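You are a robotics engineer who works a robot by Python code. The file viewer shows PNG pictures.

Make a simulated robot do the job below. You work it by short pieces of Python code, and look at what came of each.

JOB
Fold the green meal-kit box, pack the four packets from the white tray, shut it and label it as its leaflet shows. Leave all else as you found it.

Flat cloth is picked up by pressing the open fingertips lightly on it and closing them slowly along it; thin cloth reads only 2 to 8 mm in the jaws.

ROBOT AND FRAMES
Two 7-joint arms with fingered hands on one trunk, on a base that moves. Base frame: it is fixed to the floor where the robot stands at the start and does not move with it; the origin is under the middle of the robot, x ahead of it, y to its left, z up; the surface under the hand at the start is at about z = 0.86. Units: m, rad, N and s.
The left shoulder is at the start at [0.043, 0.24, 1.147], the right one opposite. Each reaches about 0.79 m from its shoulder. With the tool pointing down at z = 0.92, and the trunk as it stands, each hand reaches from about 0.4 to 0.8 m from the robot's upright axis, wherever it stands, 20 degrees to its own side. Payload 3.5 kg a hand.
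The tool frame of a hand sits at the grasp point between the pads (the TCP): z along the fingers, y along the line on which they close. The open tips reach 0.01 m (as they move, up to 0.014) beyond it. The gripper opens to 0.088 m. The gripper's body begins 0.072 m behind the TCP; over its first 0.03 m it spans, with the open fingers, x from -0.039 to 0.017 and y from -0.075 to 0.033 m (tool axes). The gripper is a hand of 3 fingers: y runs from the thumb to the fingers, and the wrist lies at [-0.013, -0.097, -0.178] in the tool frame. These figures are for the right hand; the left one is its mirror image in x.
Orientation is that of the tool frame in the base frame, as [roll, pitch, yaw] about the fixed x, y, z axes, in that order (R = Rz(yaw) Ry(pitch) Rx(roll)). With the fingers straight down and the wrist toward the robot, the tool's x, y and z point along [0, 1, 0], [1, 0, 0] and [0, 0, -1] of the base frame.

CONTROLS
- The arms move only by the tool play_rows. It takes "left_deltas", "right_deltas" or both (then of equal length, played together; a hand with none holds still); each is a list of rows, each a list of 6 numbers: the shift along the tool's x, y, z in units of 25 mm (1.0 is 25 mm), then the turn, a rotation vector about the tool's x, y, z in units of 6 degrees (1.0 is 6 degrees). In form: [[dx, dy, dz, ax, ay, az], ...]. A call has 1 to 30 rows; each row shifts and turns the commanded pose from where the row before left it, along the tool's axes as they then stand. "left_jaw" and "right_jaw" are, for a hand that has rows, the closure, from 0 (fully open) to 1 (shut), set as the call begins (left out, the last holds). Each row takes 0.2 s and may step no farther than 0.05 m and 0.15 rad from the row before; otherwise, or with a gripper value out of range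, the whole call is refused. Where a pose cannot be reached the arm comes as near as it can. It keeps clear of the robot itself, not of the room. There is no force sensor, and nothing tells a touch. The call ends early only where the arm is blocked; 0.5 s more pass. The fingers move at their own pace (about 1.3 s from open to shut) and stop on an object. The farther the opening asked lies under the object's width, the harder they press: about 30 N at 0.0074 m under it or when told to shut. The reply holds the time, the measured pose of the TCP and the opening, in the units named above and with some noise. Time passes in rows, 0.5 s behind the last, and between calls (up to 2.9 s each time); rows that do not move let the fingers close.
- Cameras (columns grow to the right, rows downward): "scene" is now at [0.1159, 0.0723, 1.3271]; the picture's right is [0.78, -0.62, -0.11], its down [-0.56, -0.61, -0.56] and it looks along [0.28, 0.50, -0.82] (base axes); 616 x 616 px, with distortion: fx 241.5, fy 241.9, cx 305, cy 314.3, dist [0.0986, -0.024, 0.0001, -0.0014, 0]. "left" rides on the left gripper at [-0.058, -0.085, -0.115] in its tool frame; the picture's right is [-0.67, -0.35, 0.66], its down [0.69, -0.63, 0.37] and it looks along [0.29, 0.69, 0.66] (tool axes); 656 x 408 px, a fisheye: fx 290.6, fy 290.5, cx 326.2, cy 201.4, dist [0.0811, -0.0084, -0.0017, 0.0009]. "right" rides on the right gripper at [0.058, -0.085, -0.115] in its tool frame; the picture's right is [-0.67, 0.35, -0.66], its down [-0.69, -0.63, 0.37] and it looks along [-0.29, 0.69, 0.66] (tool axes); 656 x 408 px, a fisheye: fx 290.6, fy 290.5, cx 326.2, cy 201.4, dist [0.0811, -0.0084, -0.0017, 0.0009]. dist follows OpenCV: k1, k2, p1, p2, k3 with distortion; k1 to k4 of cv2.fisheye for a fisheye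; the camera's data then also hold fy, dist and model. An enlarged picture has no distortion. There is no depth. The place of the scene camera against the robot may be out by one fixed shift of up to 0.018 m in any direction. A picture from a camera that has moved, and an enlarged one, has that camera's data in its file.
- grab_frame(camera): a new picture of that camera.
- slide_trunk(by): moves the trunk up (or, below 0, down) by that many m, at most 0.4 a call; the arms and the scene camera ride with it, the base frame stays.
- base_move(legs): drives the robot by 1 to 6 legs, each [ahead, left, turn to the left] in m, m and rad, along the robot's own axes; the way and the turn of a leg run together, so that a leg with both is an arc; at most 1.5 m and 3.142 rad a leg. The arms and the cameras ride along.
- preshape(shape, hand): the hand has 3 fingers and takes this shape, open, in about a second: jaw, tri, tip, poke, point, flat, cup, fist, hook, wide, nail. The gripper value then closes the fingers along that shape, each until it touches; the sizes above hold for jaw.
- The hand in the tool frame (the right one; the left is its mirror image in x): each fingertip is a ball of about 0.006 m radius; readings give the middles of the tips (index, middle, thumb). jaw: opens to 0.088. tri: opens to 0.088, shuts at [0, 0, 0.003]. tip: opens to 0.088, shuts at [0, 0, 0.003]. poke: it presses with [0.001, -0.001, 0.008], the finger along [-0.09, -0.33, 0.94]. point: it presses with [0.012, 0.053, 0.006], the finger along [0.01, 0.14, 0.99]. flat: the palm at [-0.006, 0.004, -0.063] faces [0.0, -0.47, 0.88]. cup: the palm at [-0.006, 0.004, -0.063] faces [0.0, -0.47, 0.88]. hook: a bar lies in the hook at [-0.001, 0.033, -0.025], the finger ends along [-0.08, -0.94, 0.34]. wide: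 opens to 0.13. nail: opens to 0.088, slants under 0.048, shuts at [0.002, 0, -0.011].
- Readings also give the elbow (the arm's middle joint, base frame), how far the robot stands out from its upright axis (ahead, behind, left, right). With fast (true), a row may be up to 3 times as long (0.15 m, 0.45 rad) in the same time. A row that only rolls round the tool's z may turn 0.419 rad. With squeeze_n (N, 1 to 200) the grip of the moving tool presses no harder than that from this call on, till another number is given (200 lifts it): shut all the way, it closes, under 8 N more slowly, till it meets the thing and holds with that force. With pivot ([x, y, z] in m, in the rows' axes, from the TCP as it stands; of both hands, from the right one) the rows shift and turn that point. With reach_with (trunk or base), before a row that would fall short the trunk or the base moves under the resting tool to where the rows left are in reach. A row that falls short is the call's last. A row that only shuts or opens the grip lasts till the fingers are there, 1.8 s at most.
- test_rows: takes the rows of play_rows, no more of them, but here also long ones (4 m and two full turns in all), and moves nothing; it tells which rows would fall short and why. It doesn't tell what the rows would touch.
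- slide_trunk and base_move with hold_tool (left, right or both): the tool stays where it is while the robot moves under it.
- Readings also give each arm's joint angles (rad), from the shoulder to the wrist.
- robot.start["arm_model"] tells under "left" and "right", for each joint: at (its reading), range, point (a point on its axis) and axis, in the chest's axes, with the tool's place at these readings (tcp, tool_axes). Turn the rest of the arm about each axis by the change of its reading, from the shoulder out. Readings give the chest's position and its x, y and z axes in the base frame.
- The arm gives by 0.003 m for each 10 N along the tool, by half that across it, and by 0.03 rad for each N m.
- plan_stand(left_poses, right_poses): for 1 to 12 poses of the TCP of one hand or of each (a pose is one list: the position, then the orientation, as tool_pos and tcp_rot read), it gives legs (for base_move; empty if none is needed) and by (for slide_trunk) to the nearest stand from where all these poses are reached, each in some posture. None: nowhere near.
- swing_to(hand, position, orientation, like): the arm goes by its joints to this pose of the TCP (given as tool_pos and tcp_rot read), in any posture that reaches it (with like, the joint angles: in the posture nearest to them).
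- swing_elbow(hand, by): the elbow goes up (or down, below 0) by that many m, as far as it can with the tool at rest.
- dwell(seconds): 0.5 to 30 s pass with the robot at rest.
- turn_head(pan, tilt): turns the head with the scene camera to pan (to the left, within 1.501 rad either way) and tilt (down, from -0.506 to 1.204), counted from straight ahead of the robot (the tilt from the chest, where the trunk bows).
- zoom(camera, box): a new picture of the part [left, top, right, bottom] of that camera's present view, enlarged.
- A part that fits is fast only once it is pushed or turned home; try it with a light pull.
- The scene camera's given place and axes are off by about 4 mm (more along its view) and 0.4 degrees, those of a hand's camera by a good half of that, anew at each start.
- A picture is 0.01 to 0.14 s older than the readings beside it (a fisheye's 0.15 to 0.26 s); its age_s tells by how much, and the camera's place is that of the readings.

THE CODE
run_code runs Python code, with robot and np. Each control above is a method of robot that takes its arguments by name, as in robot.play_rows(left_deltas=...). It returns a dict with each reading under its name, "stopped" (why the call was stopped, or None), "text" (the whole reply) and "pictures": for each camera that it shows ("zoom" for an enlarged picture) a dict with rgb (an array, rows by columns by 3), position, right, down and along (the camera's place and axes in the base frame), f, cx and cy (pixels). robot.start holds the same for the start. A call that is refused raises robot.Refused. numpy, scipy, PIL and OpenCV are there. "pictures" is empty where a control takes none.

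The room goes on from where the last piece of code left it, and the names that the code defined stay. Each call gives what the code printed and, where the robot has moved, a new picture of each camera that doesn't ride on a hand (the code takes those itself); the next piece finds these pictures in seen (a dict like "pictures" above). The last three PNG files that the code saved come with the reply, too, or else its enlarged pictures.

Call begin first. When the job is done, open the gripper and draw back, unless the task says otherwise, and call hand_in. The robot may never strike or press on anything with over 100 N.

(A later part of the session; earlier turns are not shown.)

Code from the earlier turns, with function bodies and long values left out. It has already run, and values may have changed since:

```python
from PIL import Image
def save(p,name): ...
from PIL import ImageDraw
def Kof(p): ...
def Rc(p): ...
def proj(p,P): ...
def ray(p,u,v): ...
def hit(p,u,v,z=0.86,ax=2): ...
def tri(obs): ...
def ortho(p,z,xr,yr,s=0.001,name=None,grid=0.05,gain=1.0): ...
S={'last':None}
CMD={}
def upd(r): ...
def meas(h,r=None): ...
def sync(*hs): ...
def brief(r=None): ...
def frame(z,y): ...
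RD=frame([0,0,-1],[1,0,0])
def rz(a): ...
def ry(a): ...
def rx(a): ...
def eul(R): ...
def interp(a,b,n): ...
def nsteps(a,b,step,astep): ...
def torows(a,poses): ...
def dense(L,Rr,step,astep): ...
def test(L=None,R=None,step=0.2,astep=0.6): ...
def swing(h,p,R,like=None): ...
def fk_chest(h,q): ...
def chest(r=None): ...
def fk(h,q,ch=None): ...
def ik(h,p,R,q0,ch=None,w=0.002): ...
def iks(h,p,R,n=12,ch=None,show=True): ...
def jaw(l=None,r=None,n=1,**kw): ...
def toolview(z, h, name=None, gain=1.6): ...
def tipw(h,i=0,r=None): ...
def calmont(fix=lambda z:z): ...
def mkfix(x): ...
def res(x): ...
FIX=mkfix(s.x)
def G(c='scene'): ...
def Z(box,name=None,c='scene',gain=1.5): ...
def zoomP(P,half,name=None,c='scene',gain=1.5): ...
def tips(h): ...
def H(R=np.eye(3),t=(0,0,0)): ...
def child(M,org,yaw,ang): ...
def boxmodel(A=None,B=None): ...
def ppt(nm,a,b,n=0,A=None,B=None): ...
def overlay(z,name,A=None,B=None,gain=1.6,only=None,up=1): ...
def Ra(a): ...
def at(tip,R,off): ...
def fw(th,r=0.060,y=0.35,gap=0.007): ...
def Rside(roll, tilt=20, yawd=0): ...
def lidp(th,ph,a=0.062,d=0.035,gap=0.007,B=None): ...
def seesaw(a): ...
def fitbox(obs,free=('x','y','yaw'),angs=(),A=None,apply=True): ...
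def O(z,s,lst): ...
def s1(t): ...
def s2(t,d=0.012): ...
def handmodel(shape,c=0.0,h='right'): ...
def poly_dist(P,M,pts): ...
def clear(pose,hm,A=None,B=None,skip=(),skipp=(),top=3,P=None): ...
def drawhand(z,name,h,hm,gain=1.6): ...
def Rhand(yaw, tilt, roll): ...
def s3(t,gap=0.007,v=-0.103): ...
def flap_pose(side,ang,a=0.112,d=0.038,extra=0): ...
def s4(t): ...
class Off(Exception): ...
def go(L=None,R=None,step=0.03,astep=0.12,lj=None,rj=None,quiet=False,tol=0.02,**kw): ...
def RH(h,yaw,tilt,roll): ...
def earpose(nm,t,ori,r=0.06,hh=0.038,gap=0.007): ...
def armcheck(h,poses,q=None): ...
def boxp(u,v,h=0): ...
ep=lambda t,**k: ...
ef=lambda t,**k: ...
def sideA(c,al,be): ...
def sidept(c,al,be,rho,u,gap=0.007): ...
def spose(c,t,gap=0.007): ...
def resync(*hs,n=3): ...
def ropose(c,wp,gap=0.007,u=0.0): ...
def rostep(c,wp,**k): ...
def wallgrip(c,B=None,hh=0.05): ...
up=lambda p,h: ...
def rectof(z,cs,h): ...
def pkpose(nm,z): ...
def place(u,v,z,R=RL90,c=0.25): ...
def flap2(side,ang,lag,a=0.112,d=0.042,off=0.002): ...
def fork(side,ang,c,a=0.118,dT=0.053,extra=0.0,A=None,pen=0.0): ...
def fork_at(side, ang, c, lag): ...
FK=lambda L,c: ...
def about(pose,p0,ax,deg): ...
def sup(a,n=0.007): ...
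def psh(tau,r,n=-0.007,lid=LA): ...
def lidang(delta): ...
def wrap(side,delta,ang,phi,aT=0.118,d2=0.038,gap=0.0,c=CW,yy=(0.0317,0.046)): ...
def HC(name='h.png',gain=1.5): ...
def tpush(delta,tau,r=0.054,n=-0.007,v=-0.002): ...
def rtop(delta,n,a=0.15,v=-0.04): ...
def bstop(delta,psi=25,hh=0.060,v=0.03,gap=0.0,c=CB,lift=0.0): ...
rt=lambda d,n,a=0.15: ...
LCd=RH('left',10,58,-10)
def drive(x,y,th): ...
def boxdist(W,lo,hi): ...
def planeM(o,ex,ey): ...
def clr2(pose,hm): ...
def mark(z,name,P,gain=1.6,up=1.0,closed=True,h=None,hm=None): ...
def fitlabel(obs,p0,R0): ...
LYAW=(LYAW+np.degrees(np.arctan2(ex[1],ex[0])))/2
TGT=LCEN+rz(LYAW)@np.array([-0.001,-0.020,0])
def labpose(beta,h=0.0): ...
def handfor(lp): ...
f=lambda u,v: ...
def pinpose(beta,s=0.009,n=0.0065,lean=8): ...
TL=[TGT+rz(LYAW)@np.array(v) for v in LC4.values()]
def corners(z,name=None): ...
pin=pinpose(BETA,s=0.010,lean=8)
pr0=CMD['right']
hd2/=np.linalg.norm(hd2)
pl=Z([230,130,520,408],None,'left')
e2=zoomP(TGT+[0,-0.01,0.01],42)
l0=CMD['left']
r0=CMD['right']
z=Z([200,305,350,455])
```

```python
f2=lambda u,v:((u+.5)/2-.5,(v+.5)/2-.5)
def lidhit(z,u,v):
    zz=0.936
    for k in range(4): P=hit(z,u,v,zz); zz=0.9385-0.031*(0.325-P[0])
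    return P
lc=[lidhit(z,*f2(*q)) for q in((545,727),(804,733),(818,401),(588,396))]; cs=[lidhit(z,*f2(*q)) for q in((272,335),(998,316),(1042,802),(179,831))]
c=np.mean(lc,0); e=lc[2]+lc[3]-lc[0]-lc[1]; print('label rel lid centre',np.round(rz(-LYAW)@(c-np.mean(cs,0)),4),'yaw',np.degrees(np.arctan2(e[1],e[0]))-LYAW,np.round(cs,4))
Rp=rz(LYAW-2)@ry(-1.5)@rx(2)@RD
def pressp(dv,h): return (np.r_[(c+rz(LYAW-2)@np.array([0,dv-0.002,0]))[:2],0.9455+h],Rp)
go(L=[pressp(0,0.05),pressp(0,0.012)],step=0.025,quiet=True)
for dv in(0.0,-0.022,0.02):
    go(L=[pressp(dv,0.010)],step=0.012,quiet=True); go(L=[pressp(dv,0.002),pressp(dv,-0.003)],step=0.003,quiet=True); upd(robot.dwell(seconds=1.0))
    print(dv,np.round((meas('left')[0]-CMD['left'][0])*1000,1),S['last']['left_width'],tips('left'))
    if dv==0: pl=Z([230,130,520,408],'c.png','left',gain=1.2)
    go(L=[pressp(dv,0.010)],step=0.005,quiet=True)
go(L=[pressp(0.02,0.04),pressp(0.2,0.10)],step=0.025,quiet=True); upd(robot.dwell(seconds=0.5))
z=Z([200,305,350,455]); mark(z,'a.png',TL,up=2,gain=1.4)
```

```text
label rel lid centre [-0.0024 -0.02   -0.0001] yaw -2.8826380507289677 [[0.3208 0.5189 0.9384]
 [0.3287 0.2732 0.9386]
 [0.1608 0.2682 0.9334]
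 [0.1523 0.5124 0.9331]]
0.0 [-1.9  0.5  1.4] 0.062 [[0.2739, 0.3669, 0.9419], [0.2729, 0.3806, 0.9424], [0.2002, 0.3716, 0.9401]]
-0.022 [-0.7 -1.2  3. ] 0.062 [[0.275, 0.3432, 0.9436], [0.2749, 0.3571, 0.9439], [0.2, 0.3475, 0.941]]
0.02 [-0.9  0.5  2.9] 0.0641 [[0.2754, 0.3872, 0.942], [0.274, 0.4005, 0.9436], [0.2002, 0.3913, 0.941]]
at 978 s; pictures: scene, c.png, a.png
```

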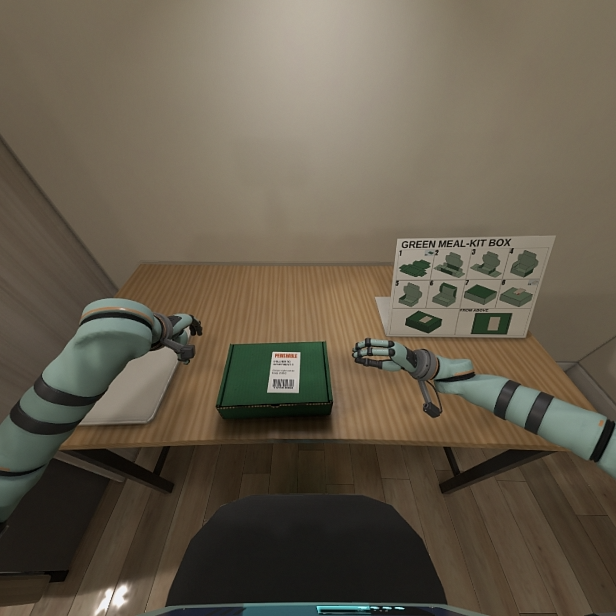

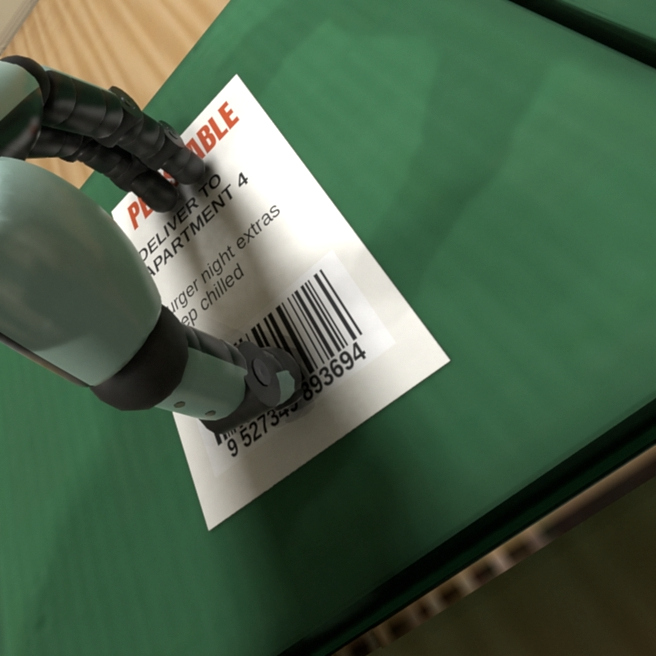

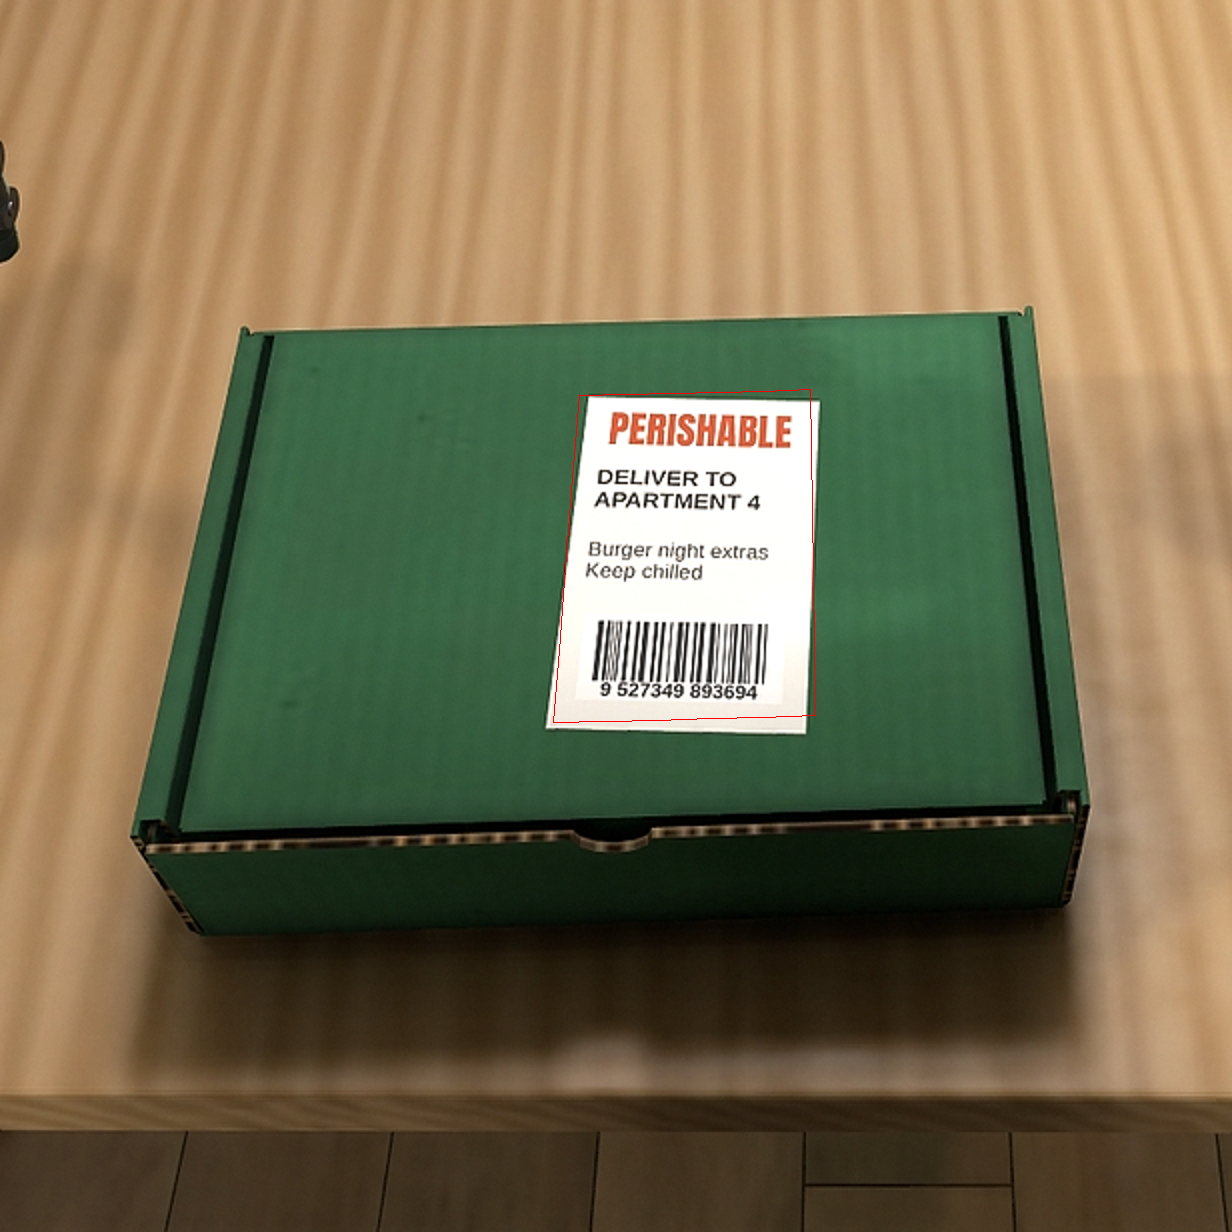

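```python
go(L=[pressp(0,0.05),pressp(0,0.012)],step=0.025,quiet=True)
go(L=[pressp(0,0.002),pressp(0,-0.0025)],step=0.003,quiet=True)
pa=Z([230,130,520,408],None,'left')
pp=CMD['left']; go(L=[about(pp,c,[0,0,1],2),about(pp,c,[0,0,1],4.5)],step=0.003,astep=0.02); print(tips('left'))
go(L=[up(CMD['left'],0.012)],step=0.005,quiet=True)
go(L=[pressp(0.0,0.04),pressp(0.2,0.10)],step=0.025,quiet=True); upd(robot.dwell(seconds=0.5))
z=Z([200,305,350,455]); mark(z,'a.png',lc,up=2,gain=1.4)
```

```text
l [0.2372 0.369  0.9451] err [-1.8 -2.1  2.1] aerr 0.010 w 0.0612 z [ 0.03  0.03 -1.  ] y [1.   0.07 0.03] elb [-0.02  0.6   1.05] q [ 0.43  0.25 -0.8   1.87  0.52 -1.94  1.6 ]
r [0.2017 0.2093 1.0581] err [0.8 0.7 0.1] aerr 0.004 w 0.0142 z [ 0.16  0.93 -0.32] y [0.03 0.32 0.95] elb [-0.03 -0.14  1.14] q [ 0.44  0.93 -0.94  1.61 -0.2   1.14  0.49]
[[0.275, 0.3667, 0.9428], [0.2732, 0.3805, 0.944], [0.1989, 0.3663, 0.9419]]
at 987 s; pictures: scene, a.png
```

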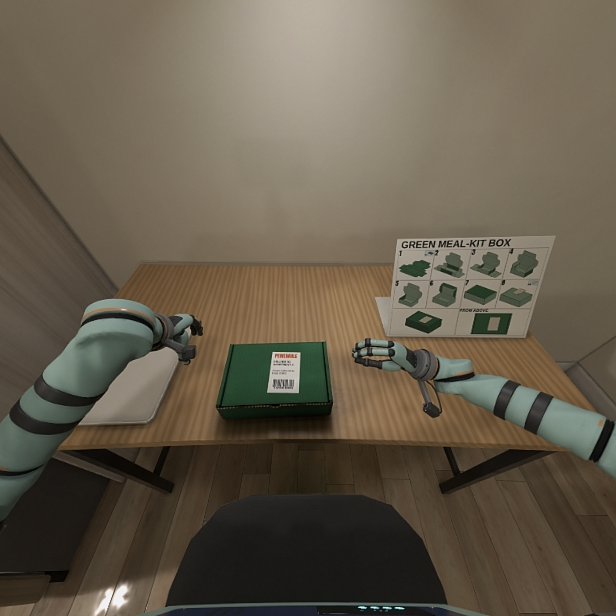

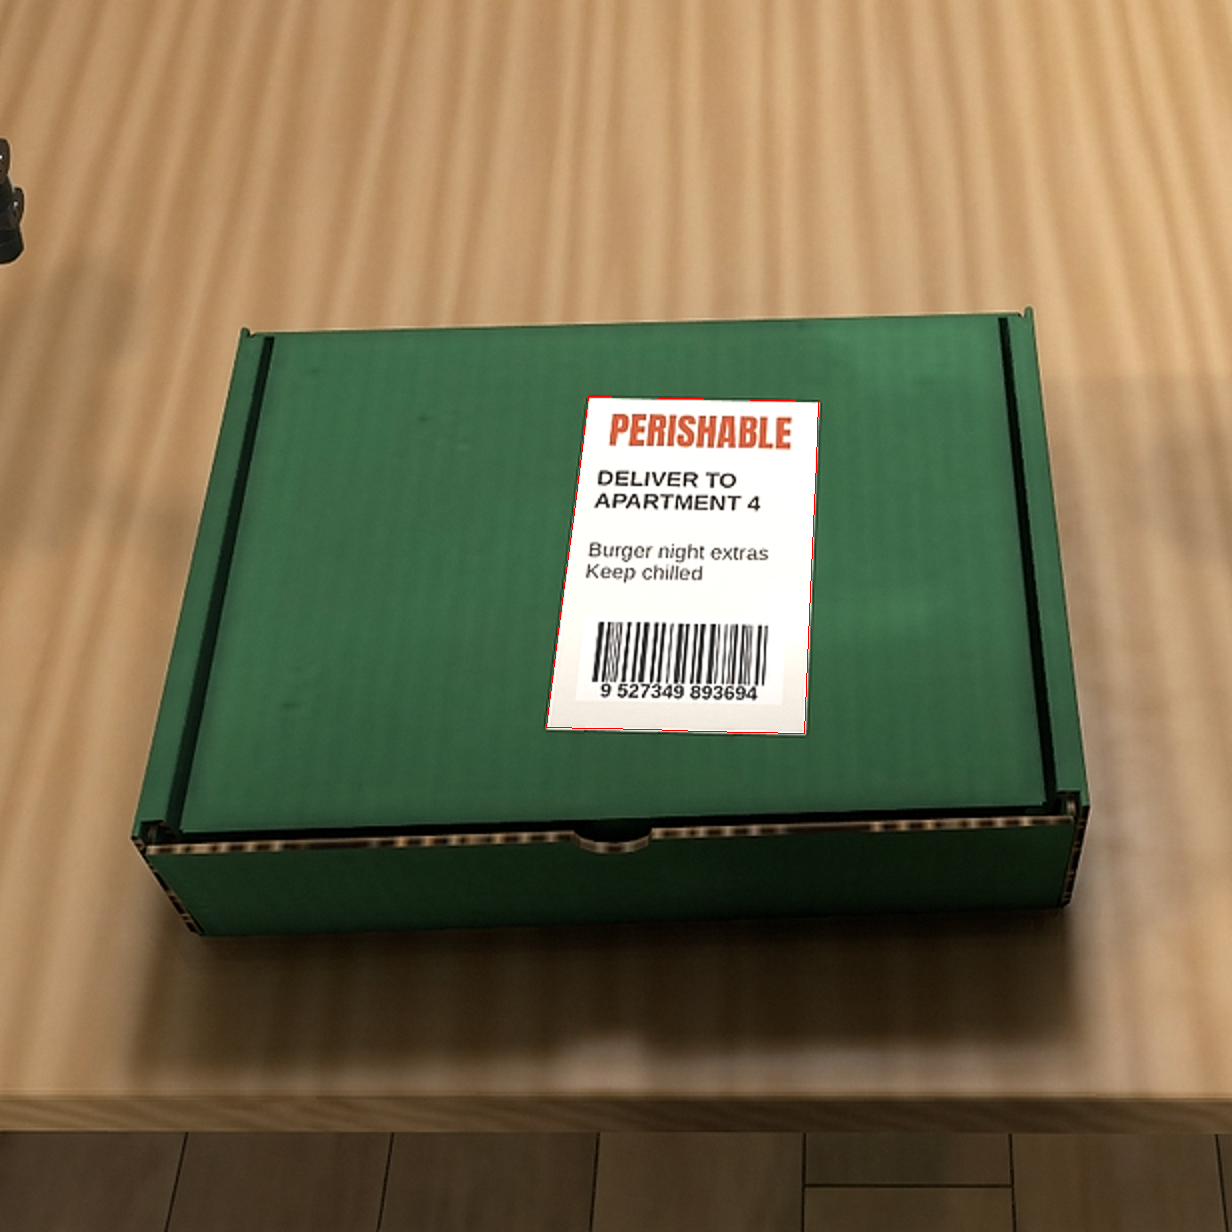

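```python
go(L=[pressp(0,0.05),pressp(0,0.012)],step=0.025,quiet=True,lj=0.8)
go(L=[pressp(0,0.002),pressp(0,-0.004)],step=0.003,quiet=True); upd(robot.dwell(seconds=1.5)); print(np.round((meas('left')[0]-CMD['left'][0])*1000,1),tips('left'))
go(L=[pressp(0,0.012)],step=0.005,quiet=True)
go(L=[pressp(0.0,0.05),pressp(0.2,0.11)],step=0.025,quiet=True)
go(L=[(np.array([0.24,0.63,1.10]),LCd)],R=[(np.array([0.22,0.13,1.11]),RH('right',45,25,-10))],step=0.02,astep=0.08,lj=0.0,rj=0.0)
r=upd(robot.base_move(legs=[[-0.15,0.0,0.0]])); print(r['stopped'],r['robot x, y, heading'])
upd(robot.dwell(seconds=20))
z=zoomP(np.array([0.24,0.393,0.91]),62,'a.png',gain=1.5)
z1=zoomP(np.array([0.3,0.45,0.9]),190,'b.png',gain=1.5); brief()
```

```text
[ 0.9 -1.7  3.5] [[0.2522, 0.3642, 0.9419], [0.2541, 0.3783, 0.9427], [0.2275, 0.3705, 0.9419]]
l [0.2411 0.6283 1.0993] err [ 1.1 -1.7 -0.7] aerr 0.004 w 0.0815 z [ 0.52 -0.08 -0.85] y [ 0.8  -0.3   0.52] elb [-0.18  0.78  1.11] q [-0.14  0.84  0.09  2.3   0.92 -0.92  0.4 ]
r [0.2205 0.1304 1.1093] err [ 0.5  0.4 -0.7] aerr 0.005 w 0.0868 z [ 0.62  0.66 -0.42] y [0.16 0.42 0.89] elb [-0.13 -0.19  1.16] q [ 0.03  1.12 -0.49  2.04  0.18  0.53  0.34]
None [-0.3265, 0.3172, 0.004]
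l [0.09   0.6284 1.0989] err [-150.    -1.6   -1.1] aerr 0.002 w 0.0815 z [ 0.52 -0.08 -0.85] y [ 0.8  -0.3   0.52] elb [-0.33  0.78  1.11] q [-0.14  0.84  0.09  2.3   0.92 -0.92  0.4 ]
r [0.0693 0.1293 1.1089] err [-150.7   -0.7   -1.1] aerr 0.004 w 0.0868 z [ 0.62  0.66 -0.42] y [0.16 0.42 0.89] elb [-0.28 -0.19  1.16] q [ 0.03  1.12 -0.49  2.04  0.18  0.53  0.34]
at 1024 s; pictures: scene, a.png, b.png
```

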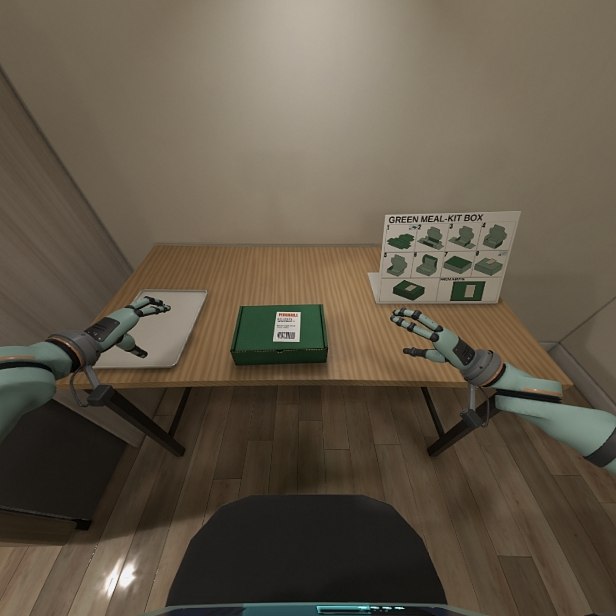

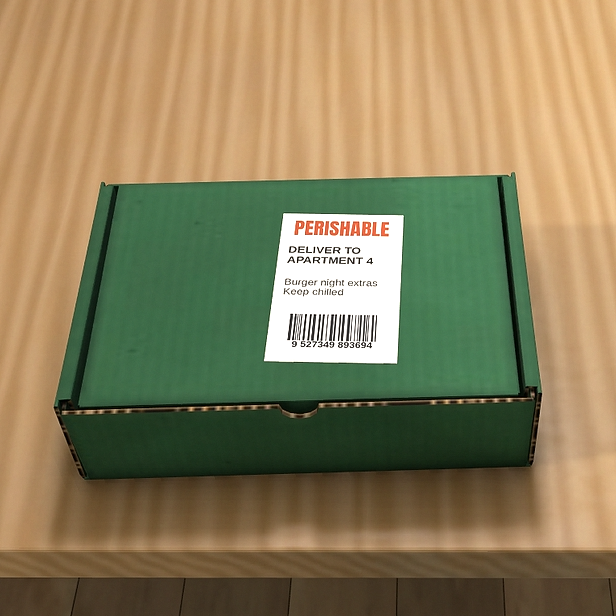

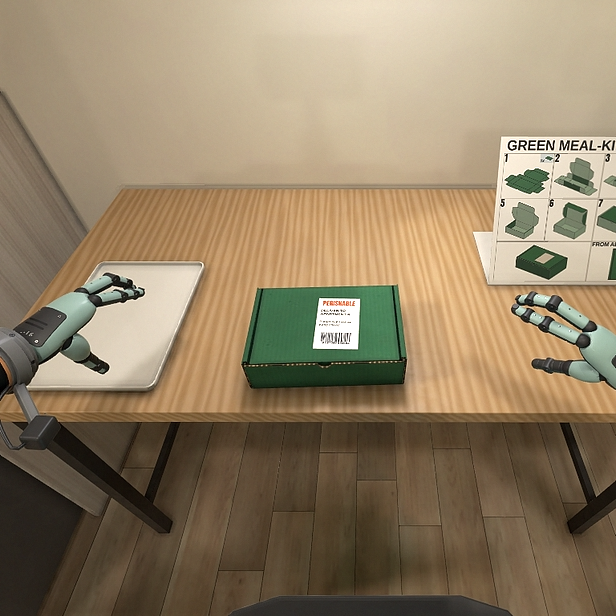

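```python
p=G(); p0=robot.start['pictures']['scene']
try: p0=FIX(p0)
except Exception as e: print('nofix',e)
ortho(p0,0.863,(0.05,0.85),(-0.45,1.08),600,'a.png'); ortho(p,0.863,(0.05,0.85),(-0.45,1.08),600,'b.png')
```

```text
at 1026 s; pictures: none, as the robot has not moved
```

```python
tr=[hit(z1,u,v,0.875) for u,v in((98,262),(205,261),(158,391))]; print('tray now',np.round(tr,3))
lf=[hit(p,u,v,0.862) for u,v in((376,304),(498,303))]; print('leaflet foot now',np.round(lf,3))
I=Image.fromarray(np.clip(p0['rgb']*1.5,0,255).astype(np.uint8)).resize((1232,1232),Image.BICUBIC); D=ImageDraw.Draw(I)
for q in proj(p0,np.array(tr+lf)):
    u,v=(q+0.5)*2-0.5; D.ellipse([u-4,v-4,u+4,v+4],outline=(255,0,0),width=2)
I.save('start_cmp.png')
```

```text
tray now [[0.47  0.93  0.875]
 [0.474 0.689 0.875]
 [0.136 0.678 0.875]]
leaflet foot now [[ 0.408  0.057  0.862]
 [ 0.411 -0.369  0.862]]
at 1026 s; pictures: start_cmp.png
```

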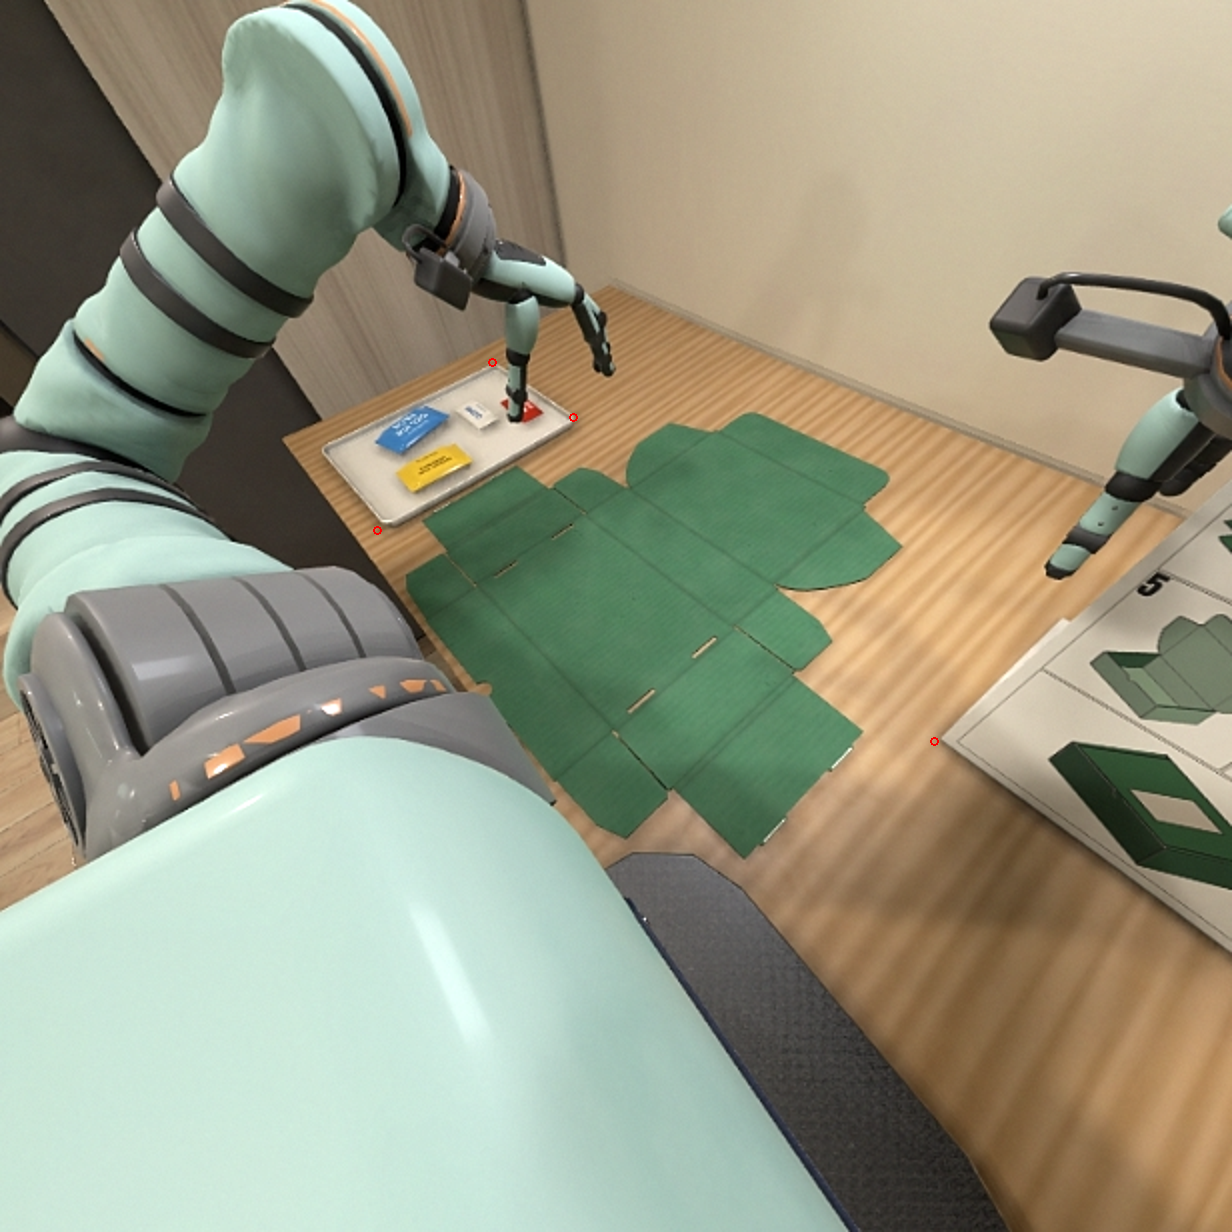

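Request:
hand_in()

```text
Handed in.
```

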